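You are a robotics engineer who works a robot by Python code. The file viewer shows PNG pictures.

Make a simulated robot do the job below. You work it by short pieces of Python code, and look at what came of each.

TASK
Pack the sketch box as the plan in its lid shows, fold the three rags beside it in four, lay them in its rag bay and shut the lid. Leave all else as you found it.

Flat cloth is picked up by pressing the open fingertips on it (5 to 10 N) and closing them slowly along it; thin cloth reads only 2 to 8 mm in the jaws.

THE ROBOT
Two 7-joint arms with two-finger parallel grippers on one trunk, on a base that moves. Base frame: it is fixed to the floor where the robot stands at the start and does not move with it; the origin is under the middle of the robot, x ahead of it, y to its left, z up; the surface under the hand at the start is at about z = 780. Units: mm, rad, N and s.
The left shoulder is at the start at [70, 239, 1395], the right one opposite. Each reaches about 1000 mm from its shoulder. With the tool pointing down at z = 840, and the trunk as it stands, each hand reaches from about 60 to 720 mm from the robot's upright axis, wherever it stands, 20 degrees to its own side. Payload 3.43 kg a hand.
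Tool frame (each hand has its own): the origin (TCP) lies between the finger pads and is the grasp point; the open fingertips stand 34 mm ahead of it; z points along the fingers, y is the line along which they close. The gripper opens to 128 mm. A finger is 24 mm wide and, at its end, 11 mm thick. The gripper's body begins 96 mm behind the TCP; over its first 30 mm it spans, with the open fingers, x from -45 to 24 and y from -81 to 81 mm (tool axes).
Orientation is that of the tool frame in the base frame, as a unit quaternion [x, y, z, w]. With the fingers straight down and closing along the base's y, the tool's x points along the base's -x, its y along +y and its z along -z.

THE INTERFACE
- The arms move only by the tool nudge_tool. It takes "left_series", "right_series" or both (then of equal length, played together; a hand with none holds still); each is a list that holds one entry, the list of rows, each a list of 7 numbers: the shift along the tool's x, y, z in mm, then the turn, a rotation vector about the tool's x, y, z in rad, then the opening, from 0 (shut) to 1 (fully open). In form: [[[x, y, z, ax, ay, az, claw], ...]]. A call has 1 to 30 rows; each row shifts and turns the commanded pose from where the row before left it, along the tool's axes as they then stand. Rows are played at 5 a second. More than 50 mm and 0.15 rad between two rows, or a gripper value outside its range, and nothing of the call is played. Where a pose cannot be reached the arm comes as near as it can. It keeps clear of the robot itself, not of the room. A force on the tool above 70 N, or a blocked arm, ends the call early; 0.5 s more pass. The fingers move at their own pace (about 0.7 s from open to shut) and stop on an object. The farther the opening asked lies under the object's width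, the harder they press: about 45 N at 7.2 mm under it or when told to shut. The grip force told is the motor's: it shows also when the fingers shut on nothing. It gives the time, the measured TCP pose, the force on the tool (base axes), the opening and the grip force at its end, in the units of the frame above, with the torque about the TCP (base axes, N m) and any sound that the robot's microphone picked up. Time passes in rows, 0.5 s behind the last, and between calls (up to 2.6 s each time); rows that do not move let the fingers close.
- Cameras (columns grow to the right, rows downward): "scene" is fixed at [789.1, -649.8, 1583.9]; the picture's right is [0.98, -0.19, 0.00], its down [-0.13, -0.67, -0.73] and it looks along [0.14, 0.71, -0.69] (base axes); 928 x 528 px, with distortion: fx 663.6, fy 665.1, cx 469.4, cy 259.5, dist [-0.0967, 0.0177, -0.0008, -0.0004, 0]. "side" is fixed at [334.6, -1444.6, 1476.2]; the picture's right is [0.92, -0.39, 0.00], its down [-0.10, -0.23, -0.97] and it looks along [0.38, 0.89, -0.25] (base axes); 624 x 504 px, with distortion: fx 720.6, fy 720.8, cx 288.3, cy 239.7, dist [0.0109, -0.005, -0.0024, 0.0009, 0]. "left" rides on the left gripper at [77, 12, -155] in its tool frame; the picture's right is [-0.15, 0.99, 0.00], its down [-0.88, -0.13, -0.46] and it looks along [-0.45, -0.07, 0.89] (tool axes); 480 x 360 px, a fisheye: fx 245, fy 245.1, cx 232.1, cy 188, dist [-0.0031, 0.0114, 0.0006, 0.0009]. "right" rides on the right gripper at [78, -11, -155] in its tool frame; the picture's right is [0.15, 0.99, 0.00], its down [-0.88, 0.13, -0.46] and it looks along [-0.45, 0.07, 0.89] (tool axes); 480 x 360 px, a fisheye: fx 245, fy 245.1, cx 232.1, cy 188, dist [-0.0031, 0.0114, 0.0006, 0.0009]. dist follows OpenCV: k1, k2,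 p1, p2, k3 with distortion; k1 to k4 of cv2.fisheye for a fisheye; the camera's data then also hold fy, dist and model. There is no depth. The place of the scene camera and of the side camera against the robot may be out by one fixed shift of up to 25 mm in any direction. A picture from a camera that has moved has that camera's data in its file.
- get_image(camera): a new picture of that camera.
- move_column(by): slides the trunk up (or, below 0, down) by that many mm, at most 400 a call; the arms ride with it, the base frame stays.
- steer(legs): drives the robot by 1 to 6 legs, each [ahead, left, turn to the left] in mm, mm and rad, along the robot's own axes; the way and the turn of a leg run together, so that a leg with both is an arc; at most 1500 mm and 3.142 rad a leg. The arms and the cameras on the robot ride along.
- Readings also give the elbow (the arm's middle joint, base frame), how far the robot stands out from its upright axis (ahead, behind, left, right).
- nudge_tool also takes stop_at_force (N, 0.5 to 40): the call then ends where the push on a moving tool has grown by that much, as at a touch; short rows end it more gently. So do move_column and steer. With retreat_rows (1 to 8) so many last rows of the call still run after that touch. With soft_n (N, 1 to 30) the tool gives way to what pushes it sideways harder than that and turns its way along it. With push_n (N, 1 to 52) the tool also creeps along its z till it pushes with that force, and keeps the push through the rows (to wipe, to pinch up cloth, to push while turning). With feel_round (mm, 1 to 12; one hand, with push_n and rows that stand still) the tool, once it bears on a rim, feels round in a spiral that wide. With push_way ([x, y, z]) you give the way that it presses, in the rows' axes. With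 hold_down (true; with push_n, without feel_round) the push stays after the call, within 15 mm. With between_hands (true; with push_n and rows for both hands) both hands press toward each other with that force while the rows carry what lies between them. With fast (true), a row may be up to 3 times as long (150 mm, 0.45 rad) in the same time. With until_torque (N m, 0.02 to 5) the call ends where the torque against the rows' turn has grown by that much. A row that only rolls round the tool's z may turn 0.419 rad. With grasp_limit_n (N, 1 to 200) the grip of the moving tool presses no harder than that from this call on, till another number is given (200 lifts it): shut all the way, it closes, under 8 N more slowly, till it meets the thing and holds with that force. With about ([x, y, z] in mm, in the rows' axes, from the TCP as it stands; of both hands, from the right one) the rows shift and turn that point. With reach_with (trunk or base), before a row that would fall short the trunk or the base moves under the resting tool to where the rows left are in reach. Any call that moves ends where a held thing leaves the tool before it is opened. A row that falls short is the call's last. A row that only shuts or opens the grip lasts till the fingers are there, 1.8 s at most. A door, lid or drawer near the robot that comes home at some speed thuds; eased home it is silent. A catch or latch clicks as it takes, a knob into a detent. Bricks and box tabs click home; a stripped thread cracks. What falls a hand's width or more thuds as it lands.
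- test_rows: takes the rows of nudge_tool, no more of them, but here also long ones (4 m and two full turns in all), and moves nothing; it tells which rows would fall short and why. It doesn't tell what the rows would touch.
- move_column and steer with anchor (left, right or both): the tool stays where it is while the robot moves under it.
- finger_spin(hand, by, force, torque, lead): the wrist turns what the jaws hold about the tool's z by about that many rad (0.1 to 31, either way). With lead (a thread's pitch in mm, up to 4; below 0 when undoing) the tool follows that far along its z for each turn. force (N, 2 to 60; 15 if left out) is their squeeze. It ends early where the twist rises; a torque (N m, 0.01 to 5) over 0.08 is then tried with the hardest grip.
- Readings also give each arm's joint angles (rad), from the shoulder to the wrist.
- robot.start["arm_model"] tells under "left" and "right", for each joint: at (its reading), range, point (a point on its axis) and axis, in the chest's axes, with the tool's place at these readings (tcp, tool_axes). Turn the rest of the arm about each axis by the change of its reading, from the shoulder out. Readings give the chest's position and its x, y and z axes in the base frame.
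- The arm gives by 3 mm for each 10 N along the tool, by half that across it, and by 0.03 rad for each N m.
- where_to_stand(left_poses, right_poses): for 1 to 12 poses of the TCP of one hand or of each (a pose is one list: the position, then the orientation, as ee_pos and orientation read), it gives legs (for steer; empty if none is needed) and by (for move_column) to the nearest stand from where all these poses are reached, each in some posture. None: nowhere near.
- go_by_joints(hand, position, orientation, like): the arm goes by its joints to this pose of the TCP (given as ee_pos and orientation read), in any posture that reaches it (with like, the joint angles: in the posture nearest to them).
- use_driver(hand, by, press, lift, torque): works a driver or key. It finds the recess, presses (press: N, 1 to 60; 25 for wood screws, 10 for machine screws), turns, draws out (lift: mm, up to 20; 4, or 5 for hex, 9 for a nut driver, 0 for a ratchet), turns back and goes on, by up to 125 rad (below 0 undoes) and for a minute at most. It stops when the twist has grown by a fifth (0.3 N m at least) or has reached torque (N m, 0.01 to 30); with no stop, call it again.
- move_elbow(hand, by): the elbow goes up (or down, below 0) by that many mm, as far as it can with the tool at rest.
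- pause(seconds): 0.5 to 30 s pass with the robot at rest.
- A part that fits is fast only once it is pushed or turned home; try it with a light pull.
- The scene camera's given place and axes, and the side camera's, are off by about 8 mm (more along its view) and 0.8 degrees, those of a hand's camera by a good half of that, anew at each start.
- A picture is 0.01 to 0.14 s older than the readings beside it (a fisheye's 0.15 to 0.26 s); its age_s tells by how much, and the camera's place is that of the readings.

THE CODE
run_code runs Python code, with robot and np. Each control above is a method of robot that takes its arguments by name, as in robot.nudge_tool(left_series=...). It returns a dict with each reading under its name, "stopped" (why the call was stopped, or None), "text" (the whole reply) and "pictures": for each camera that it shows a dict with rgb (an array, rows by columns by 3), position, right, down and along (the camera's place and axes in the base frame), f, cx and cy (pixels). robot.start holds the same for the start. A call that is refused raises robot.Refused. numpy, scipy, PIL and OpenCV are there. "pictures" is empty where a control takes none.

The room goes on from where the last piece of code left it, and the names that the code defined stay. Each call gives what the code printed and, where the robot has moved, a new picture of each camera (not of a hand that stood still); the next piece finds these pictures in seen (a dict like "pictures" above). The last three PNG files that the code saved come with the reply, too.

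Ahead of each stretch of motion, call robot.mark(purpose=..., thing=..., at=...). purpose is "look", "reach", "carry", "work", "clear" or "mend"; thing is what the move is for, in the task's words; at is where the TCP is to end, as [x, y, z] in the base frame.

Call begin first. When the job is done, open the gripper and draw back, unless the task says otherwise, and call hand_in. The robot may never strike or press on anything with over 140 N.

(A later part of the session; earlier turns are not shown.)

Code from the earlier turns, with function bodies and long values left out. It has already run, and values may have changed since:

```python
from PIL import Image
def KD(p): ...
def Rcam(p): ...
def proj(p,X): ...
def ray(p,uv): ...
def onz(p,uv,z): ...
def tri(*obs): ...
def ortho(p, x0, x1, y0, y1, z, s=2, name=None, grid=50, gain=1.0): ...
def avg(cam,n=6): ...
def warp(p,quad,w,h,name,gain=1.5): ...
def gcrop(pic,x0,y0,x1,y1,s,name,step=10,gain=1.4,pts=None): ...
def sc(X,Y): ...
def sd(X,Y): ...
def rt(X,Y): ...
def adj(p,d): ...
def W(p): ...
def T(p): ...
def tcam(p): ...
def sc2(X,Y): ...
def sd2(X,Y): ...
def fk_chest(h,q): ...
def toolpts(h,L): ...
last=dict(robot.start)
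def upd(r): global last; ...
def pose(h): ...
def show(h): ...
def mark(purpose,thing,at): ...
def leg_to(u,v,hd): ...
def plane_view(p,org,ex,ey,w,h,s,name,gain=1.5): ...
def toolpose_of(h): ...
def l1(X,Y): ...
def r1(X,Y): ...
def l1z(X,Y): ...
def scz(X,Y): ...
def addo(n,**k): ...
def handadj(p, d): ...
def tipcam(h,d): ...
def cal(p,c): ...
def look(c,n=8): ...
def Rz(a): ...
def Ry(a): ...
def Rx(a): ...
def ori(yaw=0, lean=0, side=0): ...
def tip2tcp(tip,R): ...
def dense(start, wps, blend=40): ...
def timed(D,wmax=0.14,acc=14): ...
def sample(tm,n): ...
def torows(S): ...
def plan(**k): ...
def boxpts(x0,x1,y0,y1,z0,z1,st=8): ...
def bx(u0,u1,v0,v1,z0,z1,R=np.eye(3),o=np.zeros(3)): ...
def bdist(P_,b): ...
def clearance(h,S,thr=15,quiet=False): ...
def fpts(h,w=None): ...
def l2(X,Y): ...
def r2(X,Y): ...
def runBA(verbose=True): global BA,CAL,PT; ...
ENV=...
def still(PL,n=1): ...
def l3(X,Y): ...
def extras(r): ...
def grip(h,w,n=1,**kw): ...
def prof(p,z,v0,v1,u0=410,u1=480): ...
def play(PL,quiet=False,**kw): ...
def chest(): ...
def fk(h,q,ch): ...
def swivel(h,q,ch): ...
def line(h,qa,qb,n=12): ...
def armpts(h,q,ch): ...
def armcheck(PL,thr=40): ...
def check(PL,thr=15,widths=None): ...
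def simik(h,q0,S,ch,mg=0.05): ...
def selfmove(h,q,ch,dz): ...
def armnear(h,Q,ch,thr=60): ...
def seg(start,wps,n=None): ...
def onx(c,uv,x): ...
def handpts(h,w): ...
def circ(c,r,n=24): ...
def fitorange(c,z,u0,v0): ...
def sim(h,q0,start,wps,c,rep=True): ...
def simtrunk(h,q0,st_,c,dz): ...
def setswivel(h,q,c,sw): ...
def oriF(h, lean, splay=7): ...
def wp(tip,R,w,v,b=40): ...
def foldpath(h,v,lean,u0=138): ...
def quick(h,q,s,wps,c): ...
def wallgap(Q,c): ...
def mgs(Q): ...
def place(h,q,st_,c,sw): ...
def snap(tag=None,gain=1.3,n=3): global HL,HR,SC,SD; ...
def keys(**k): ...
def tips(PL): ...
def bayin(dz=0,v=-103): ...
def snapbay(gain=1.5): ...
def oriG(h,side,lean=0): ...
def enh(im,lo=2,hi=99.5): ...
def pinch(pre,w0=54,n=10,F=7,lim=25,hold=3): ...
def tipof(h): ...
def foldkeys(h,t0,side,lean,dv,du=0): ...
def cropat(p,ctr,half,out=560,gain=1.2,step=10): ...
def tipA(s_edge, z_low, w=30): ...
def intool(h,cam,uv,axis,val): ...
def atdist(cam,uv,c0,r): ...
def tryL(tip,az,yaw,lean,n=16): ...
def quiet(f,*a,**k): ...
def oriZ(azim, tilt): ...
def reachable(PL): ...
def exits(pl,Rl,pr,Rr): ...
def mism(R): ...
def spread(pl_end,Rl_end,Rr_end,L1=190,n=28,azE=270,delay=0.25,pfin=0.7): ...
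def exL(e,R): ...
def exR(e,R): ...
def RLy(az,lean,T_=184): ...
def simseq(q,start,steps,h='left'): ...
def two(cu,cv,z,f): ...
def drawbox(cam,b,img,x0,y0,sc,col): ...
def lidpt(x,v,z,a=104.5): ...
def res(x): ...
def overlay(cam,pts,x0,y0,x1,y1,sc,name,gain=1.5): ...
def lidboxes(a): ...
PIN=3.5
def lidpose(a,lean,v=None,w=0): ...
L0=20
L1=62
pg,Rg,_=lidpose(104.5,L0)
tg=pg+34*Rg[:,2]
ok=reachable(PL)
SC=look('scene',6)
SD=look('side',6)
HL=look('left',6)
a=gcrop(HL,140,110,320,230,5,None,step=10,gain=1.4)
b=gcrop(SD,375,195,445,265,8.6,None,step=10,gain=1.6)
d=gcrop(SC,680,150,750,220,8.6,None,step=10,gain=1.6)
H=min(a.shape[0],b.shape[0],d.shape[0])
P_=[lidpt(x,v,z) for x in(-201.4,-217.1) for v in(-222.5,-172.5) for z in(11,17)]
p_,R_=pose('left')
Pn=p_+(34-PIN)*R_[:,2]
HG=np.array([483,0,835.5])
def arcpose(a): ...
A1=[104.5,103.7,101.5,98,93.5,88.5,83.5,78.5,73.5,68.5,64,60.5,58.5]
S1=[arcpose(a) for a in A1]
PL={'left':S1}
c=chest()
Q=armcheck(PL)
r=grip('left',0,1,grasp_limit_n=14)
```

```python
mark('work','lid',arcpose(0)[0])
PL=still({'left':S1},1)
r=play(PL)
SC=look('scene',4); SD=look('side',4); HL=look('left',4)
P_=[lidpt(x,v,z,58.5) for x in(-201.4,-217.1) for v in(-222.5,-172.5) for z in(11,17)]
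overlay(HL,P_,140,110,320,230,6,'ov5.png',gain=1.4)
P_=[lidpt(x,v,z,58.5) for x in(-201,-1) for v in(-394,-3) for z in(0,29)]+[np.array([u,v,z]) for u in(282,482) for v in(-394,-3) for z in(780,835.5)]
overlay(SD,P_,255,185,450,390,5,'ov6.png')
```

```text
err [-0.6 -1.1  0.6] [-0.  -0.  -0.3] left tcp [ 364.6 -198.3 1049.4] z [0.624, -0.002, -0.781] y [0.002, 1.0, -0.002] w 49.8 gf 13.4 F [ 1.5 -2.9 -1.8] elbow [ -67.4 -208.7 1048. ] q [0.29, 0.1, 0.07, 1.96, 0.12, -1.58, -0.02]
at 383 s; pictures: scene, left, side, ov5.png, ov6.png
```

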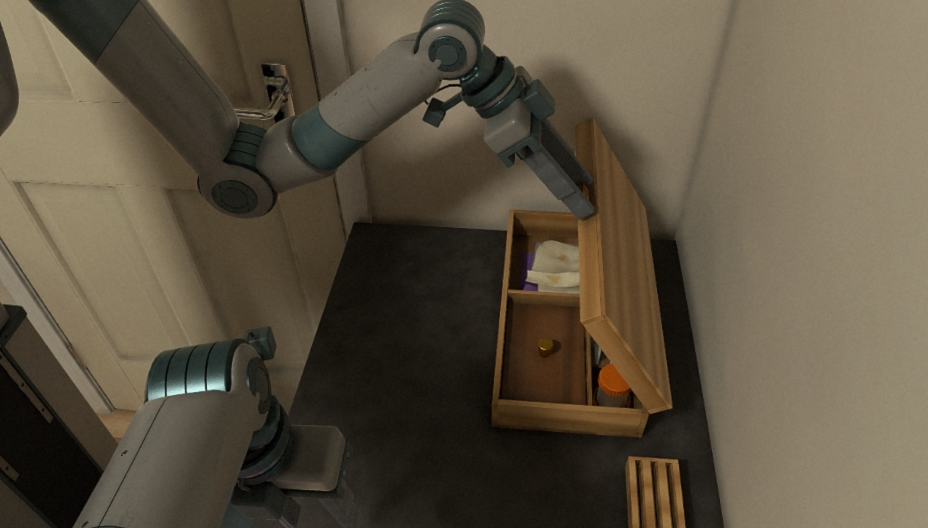

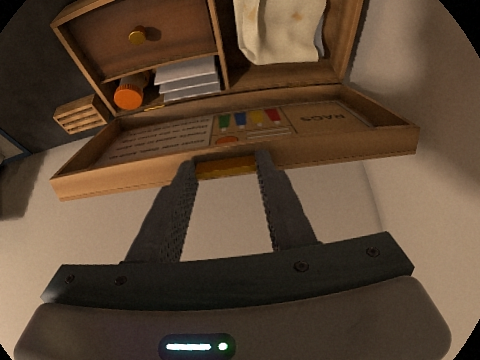

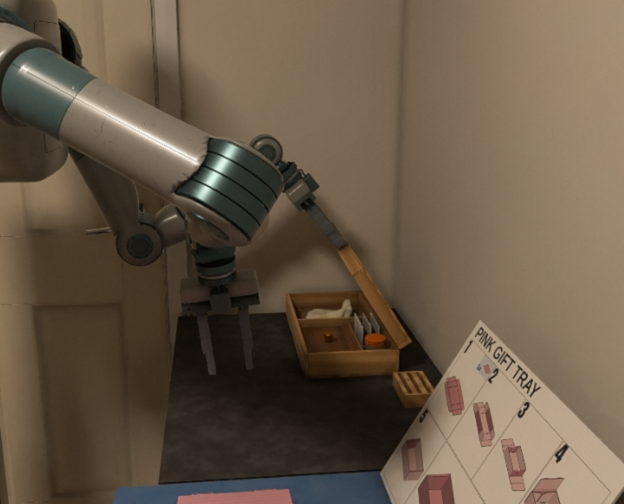

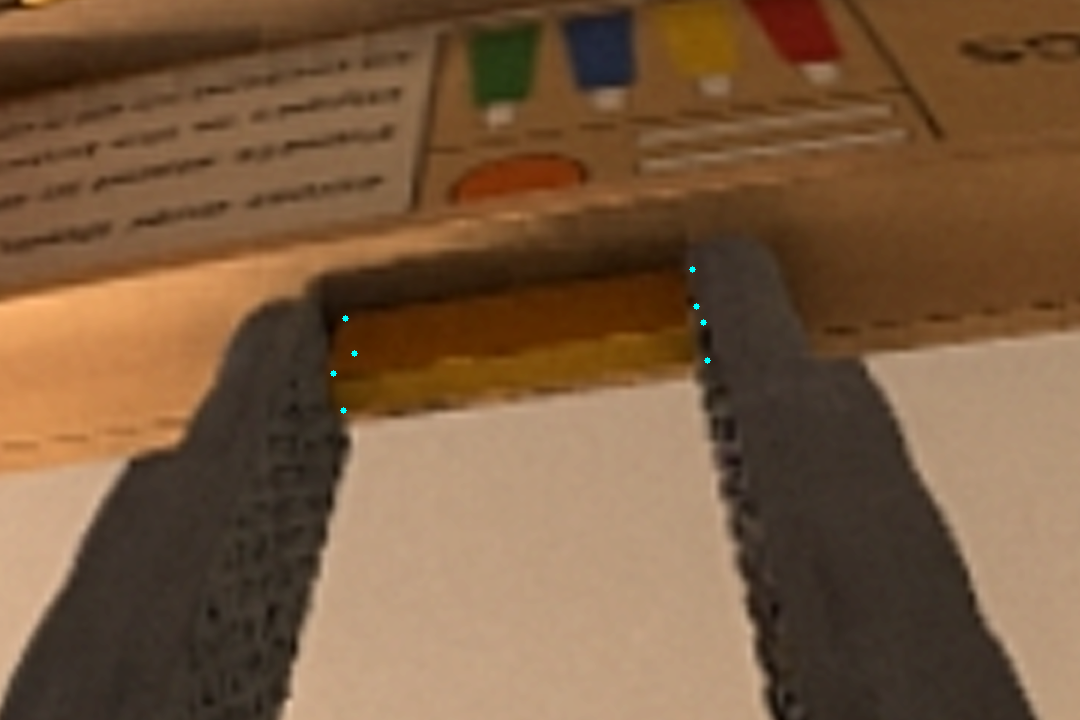

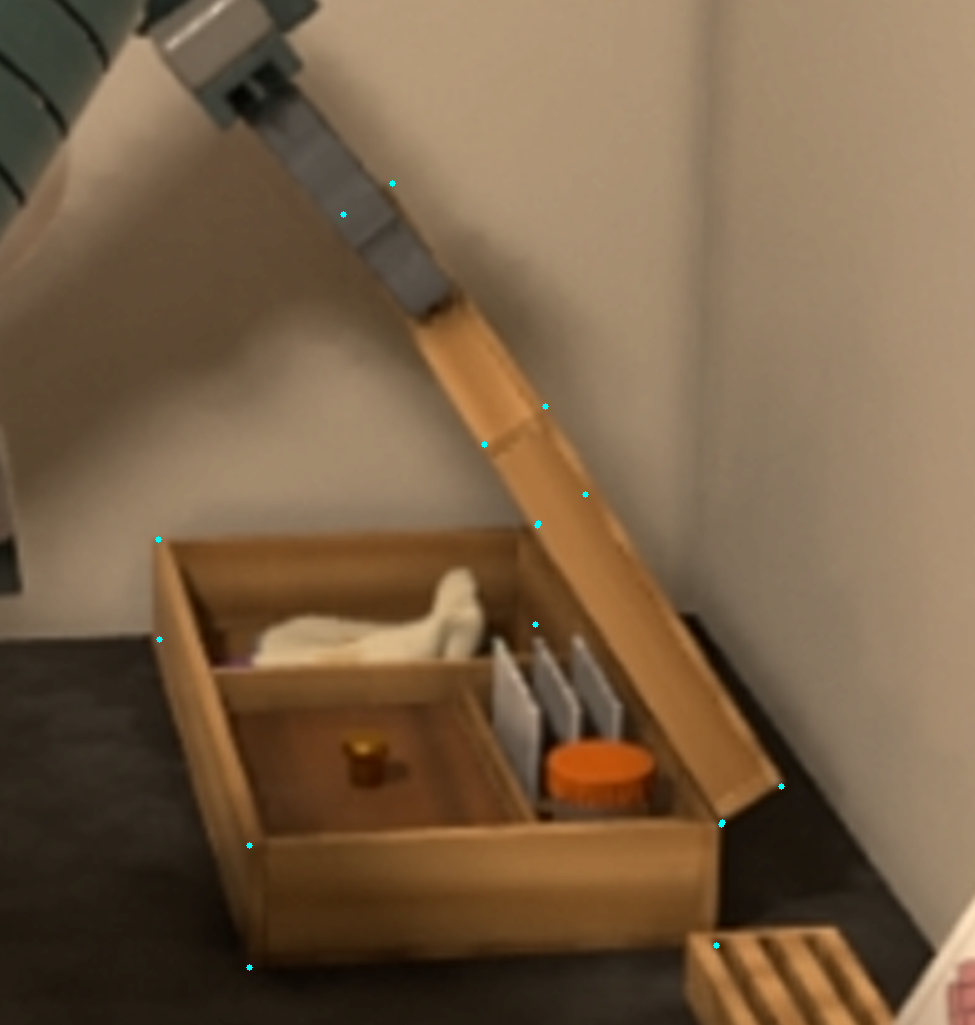

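```python
A2=[58.5,57.3,54.5,50.5,45.7,40.7,35.7,30.7,25.7,20.7,16,12,8.7,6.3,5]
PL={'left':[arcpose(a) for a in A2]}; c=chest(); Q=armcheck(PL); g=wallgap(Q['left'],c); ok=reachable(PL); print(g,ok)
ENV.update(lidboxes(0)); clearance('left',[(arcpose(0)[0],arcpose(0)[1],50)],30)
if ok and g>40:
    r=play(PL)
    F=np.linalg.norm(last['left_ft_force'])
    if not r['stopped'] and F<9 and last['left_gripper_width']>45:
        A3=[5,4,3,2.2,1.5,0.9,0.4,0,-0.4,-0.8,-1.2,-1.6]
        r=play({'left':[arcpose(a) for a in A3]},stop_at_force=6)
        print(r['text'][-400:])
SC=look('scene',4); SD=look('side',4); HL=look('left',4)
a=gcrop(SD,260,250,430,390,6,'lid_d.png',step=10,gain=1.5)
```

```text
left arm near {} limit margins [0.89, 0.47, 2.46, 0.43, 2.65, 0.43, 2.87] end q [-0.26, 0.07, 0.09, 1.86, 0.21, -0.55, -0.13] elbow [-301.3 -222.7 1025.5]
  between arms (263, 9)
106 True
left 0 rows; near: {('fing', 'boxF'): (14.1, 0.0), ('fing', 'div'): (23.5, 0.0), ('fing', 'lidtop'): (3.4, 0.0), ('fing', 'lidF'): (3.1, 0.0), ('fing', 'tab'): (-1.2, 0.0)}
  err [ 0.9 -0.3  0.9] [ 0.   0.2 -0.2] left tcp [ 246.4 -197.5  884.9] z [0.865, -0.002, -0.501] y [0.001, 1.0, -0.002] w 49.8 gf 12.8 F [ 3.9 -2.4 -3.4] elbow [-297.1 -223.5 1025. ] q [-0.26, 0.07, 0.09, 1.86, 0.21, -0.56, -0.14]
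STOP: stopped in row 11 (left hand): the force on the tool changed by as much as was asked; the commanded pose now lies on the row's line, as far along as the tool got ["stopped in row 11 (left hand): the force on the tool changed by as much as was asked; the commanded pose now lies on the row's line, as far along as the tool got"]
  err [ 0.6 -0.3  6.9] [ 0.2  0.6 -0.1] left tcp [ 243.  -197.5  865.2] z [0.885, 0.0, -0.466] y [0.0, 1.0, 0.001] w 50.0 gf 13.6 F [ 1.4  0.2 -3.5] elbow [-302.1 -220.9 1025. ] q [-0.27, 0.08, 0.08, 1.78, 0.22, -0.44, -0.15]
(down, up): [-926.0, 14.0]
robot x, y, heading: [326.8, -96.3, -0.293]
stands out: [570.0, 300.0, 360.0, 530.0]
chest position: [329.8, -97.7, 1445.5]
chest axes: [[0.9563, -0.2924, -0.0028], [0.2924, 0.9563, 0.0], [0.0027, -0.0008, 1.0]]
stopped in row 11 (left hand): the force on the tool changed by as much as was asked; the commanded pose now lies on the row's line, as far along as the tool got
at 389 s; pictures: scene, left, side, lid_d.png
```

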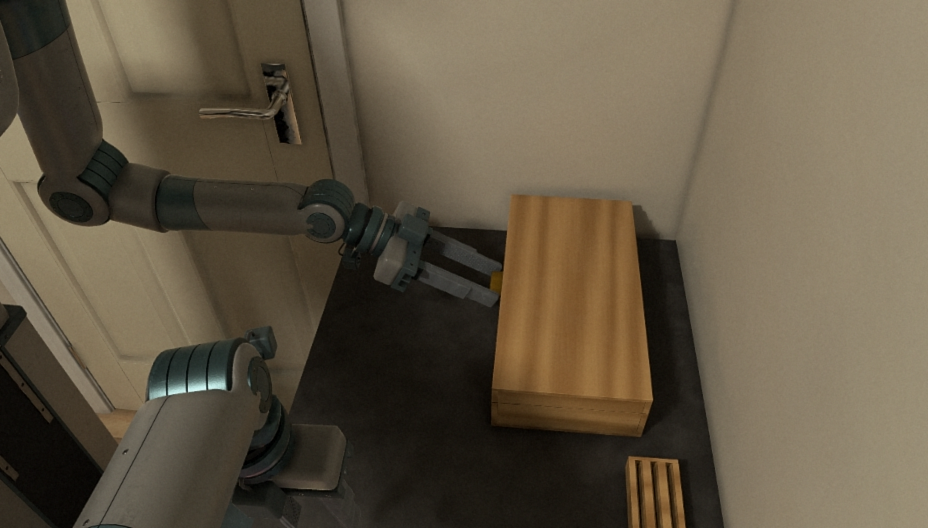

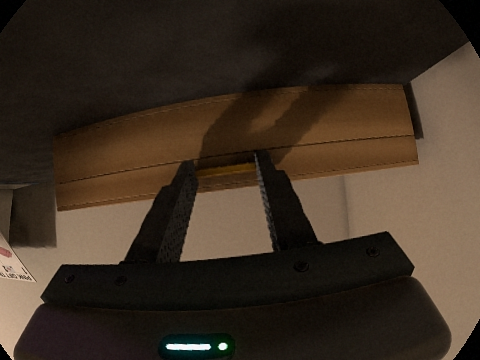

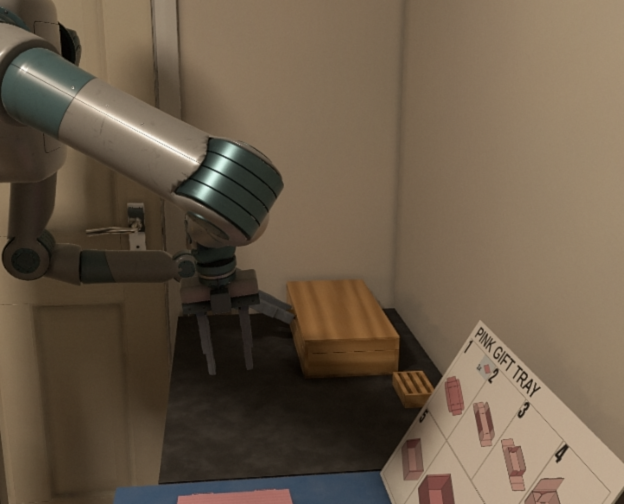

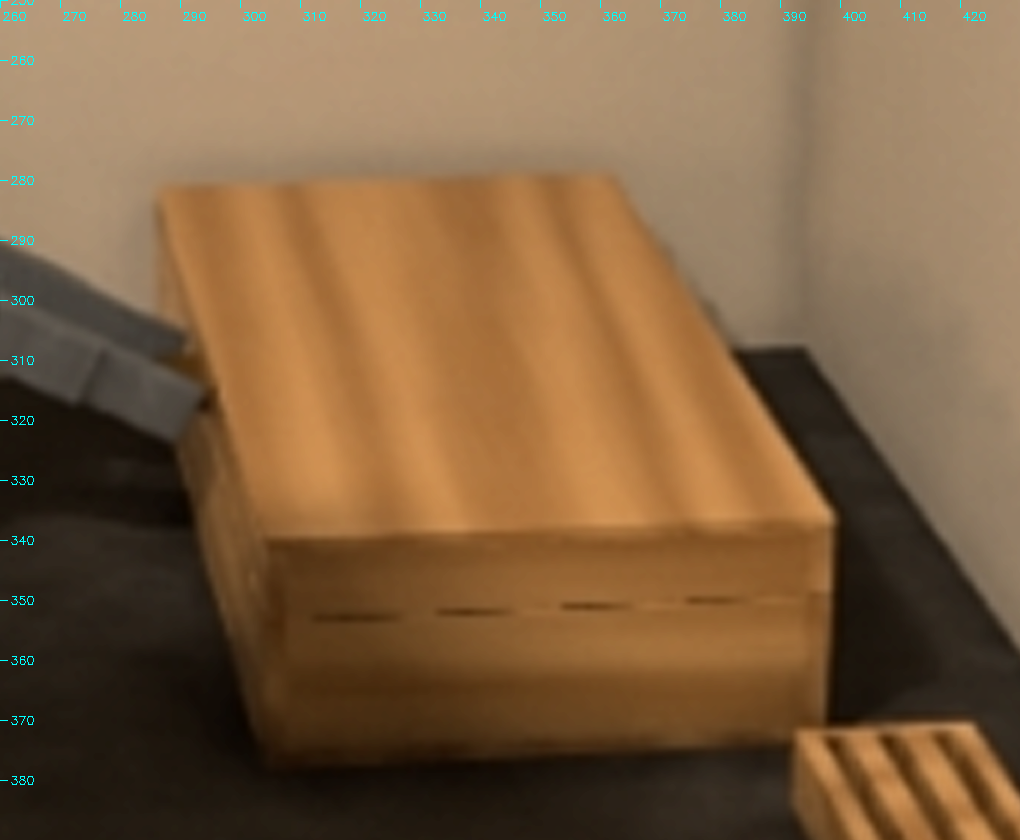

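```python
p_,R_=pose('left'); t0=p_+34*R_[:,2]
PL=keys(left=[(2,t0,R_,68),(5,t0-26*R_[:,2],R_,76),(12,t0+np.array([-95,-15,75]),ori(0,52),90)])
PL=still(PL,1)
c=chest(); Q=check(PL); g=wallgap(Q['left'],c); ok=reachable(PL); print(g,ok)
if ok and g>40:
    mark('clear','lid',PL['left'][-1][0])
    r=play(PL)
SC=look('scene',6); SD=look('side',6); HL=look('left',6)
gcrop(SD,260,250,450,420,6,'lid_e.png',step=10,gain=1.5)
gcrop(HL,40,40,440,260,3.5,'lid_f.png',step=20,gain=1.7)
```

```text
left max step 18.7 0.038
left 13 rows; near: {('fing', 'boxF'): (14.4, 2.0), ('fing', 'div'): (14.4, 0.0), ('fing', 'lidtop'): (3.4, 2.0), ('fing', 'lidF'): (3.1, 2.0), ('fing', 'tab'): (-2.9, 0.0)}
  left arm near {} limit margins [0.72, 0.42, 2.45, 0.27, 2.64, 1.1, 2.85] end q [-0.43, 0.02, 0.12, 2.24, 0.16, -0.9, -0.1] elbow [-373.  -241.1 1043.5]
  between arms (245, 12)
every row is in reach
123 True
  err [-1.5  0.5 -0.2] [-0.4 -0.6 -0. ] left tcp [ 149.7 -212.   945.1] z [0.795, -0.005, -0.607] y [0.0, 1.0, -0.008] w 90.8 gf 0.1 F [ 1.5 -0.5 -2.2] elbow [-374.1 -238.7 1045. ] q [-0.44, 0.03, 0.12, 2.24, 0.16, -0.88, -0.09]
at 392 s; pictures: scene, left, side, lid_e.png, lid_f.png
```

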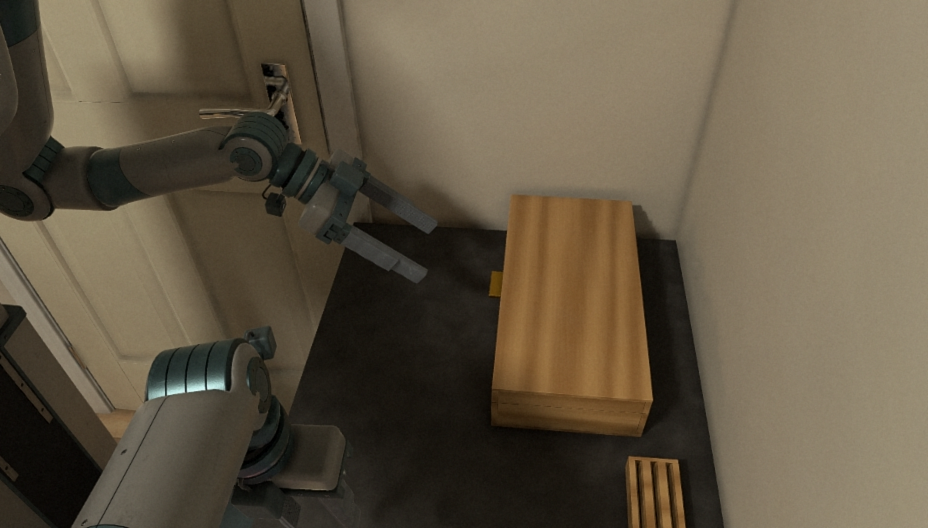

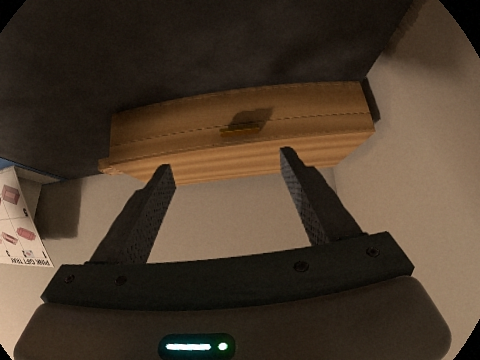

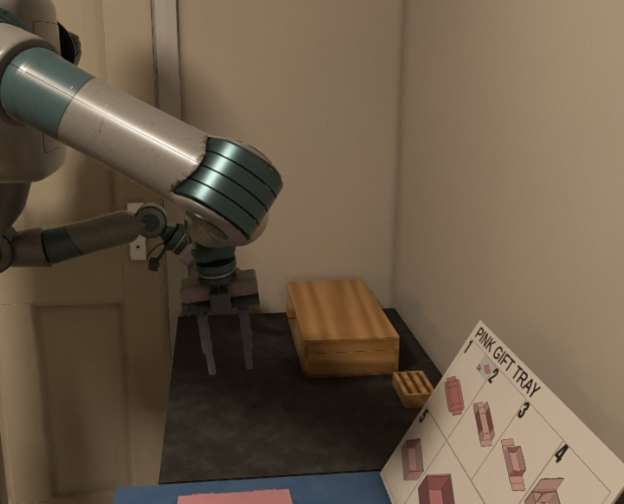

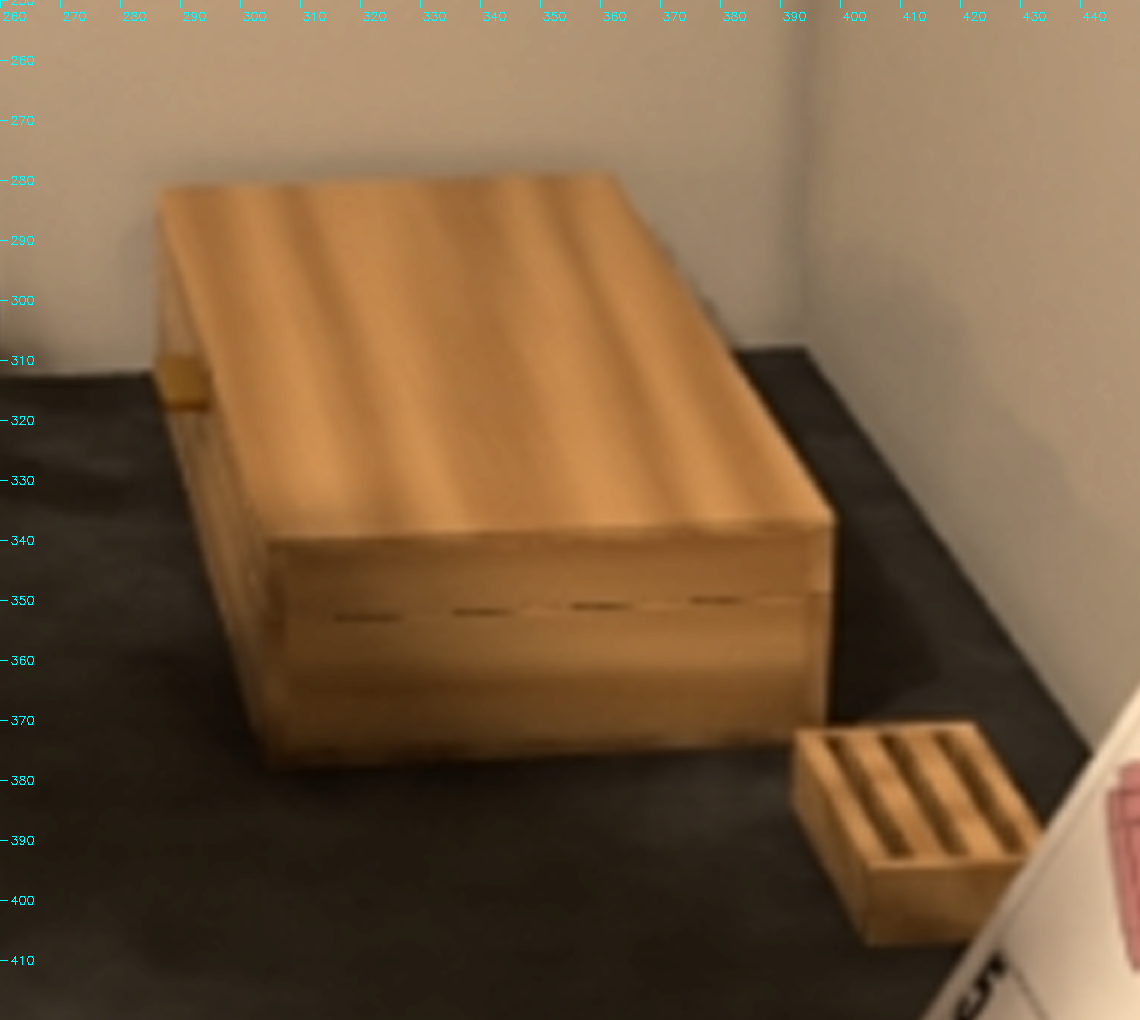

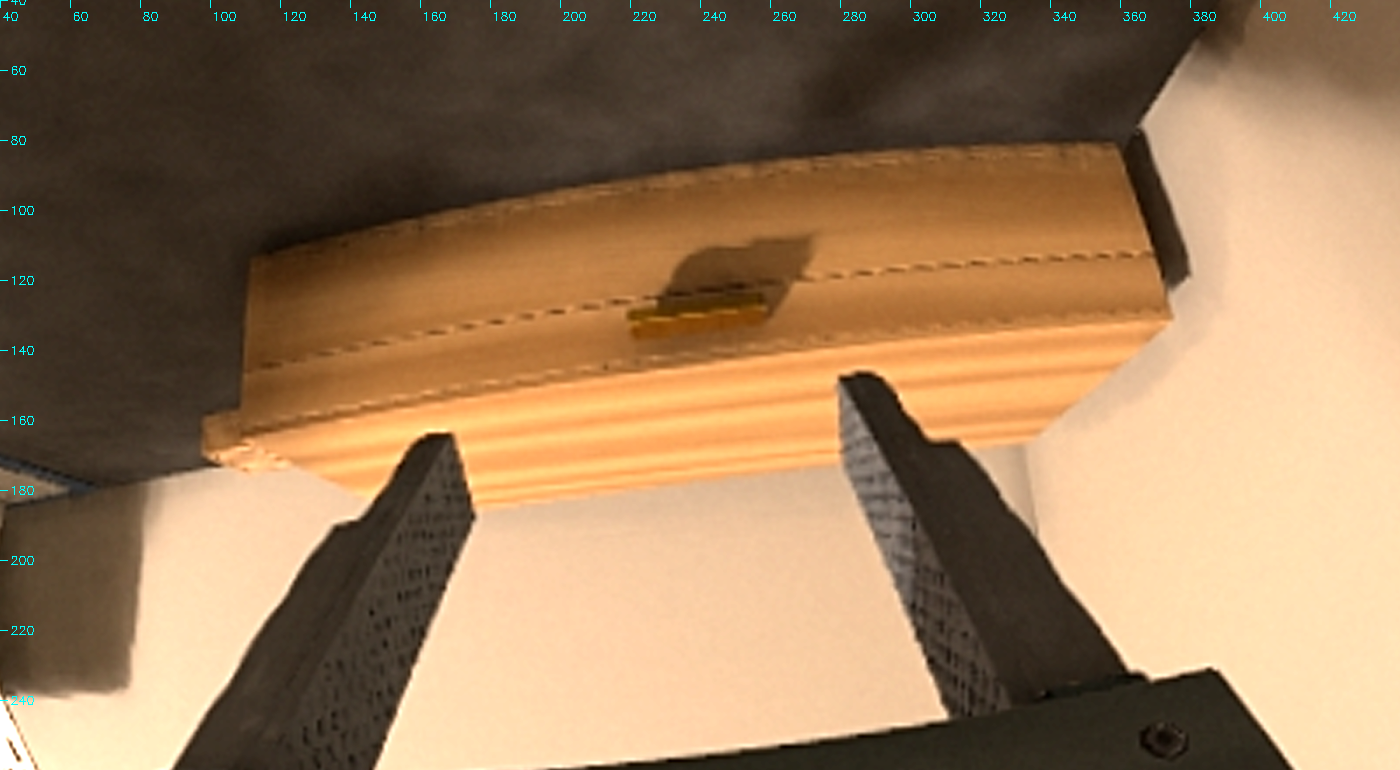

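```python
s0=robot.start['pictures']
a=np.vstack([s0['scene']['rgb'],np.clip(SC['rgb'],0,255).astype(np.uint8)])
b=np.vstack([s0['side']['rgb'],np.clip(SD['rgb'],0,255).astype(np.uint8)])
b=np.pad(b,((0,a.shape[0]-b.shape[0]),(0,0),(0,0)))
Image.fromarray(np.clip(np.hstack([a,b]).astype(float)*1.3,0,255).astype(np.uint8)).save('final_cmp.png')
show('left'); show('right')
```

```text
left tcp [ 149.7 -212.   945.1] z [0.795, -0.005, -0.607] y [0.0, 1.0, -0.008] w 90.8 gf 0.1 F [ 1.5 -0.5 -2.2] elbow [-374.1 -238.7 1045. ] q [-0.44, 0.03, 0.12, 2.24, 0.16, -0.88, -0.09]
right tcp [ 121.7 -603.8  939.6] z [0.106, 0.115, -0.988] y [0.994, 0.003, 0.107] w 53.6 gf 0.0 F [-0.6  0.8 -0.4] elbow [ 122.3 -945.5 1295. ] q [1.19, 0.58, -1.99, 2.15, -2.35, 1.17, 0.21]
at 392 s; pictures: final_cmp.png
```

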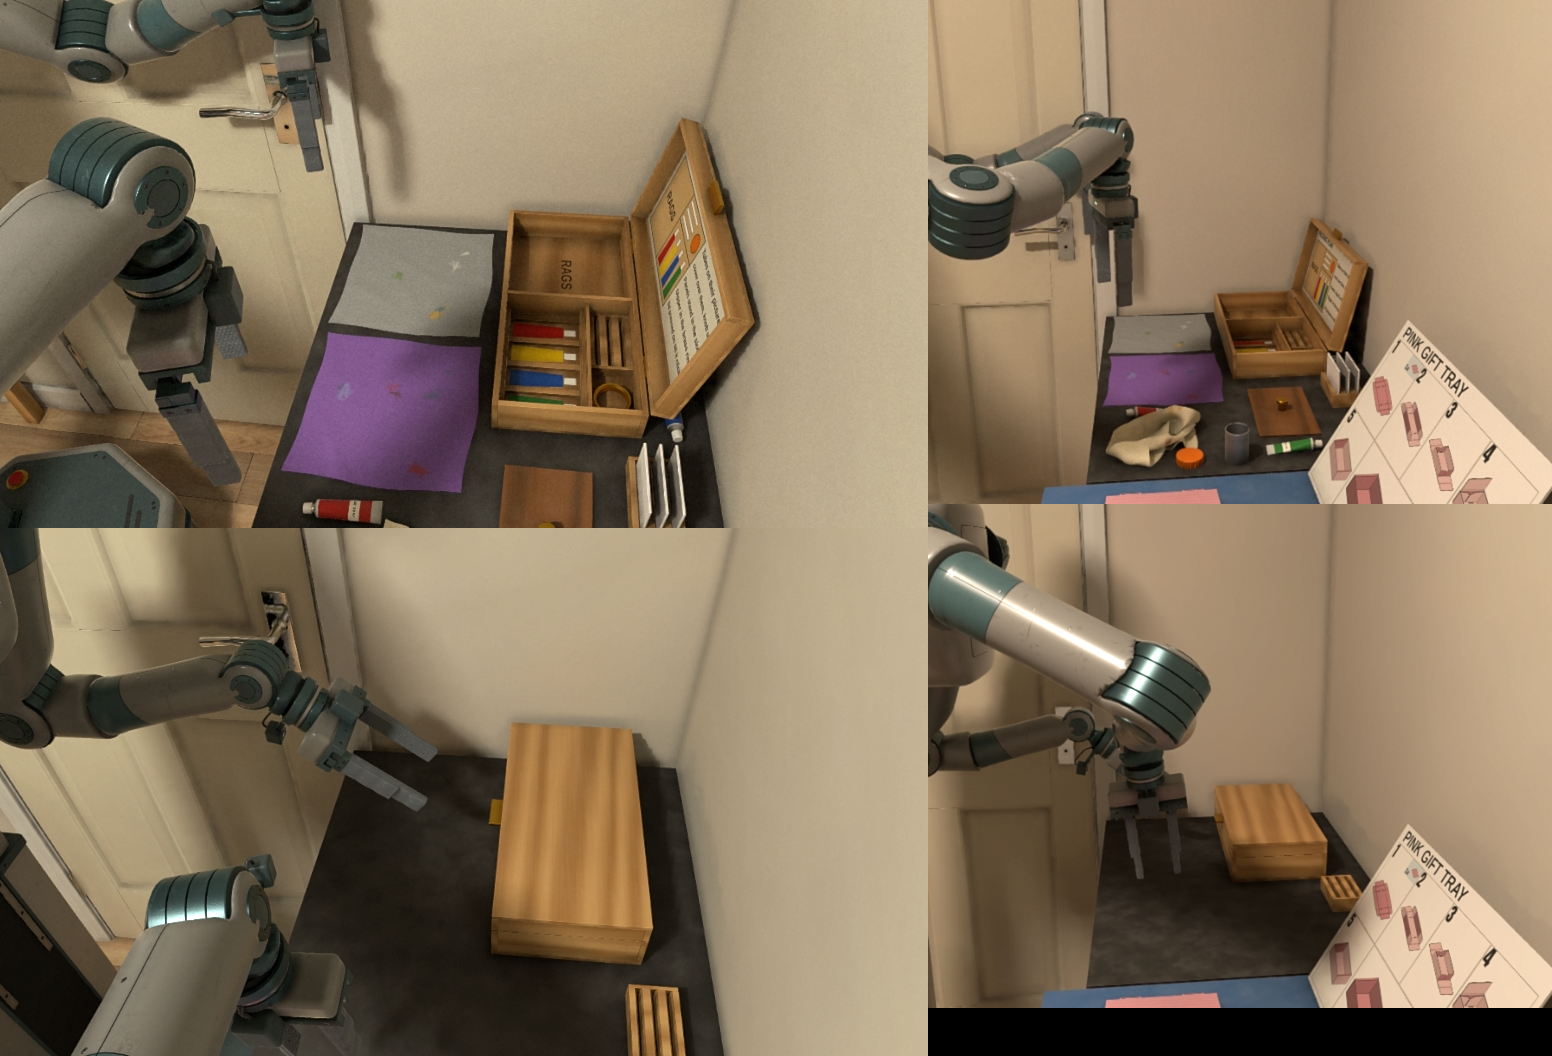

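Request:
hand_in()

```text
Handed in.
```

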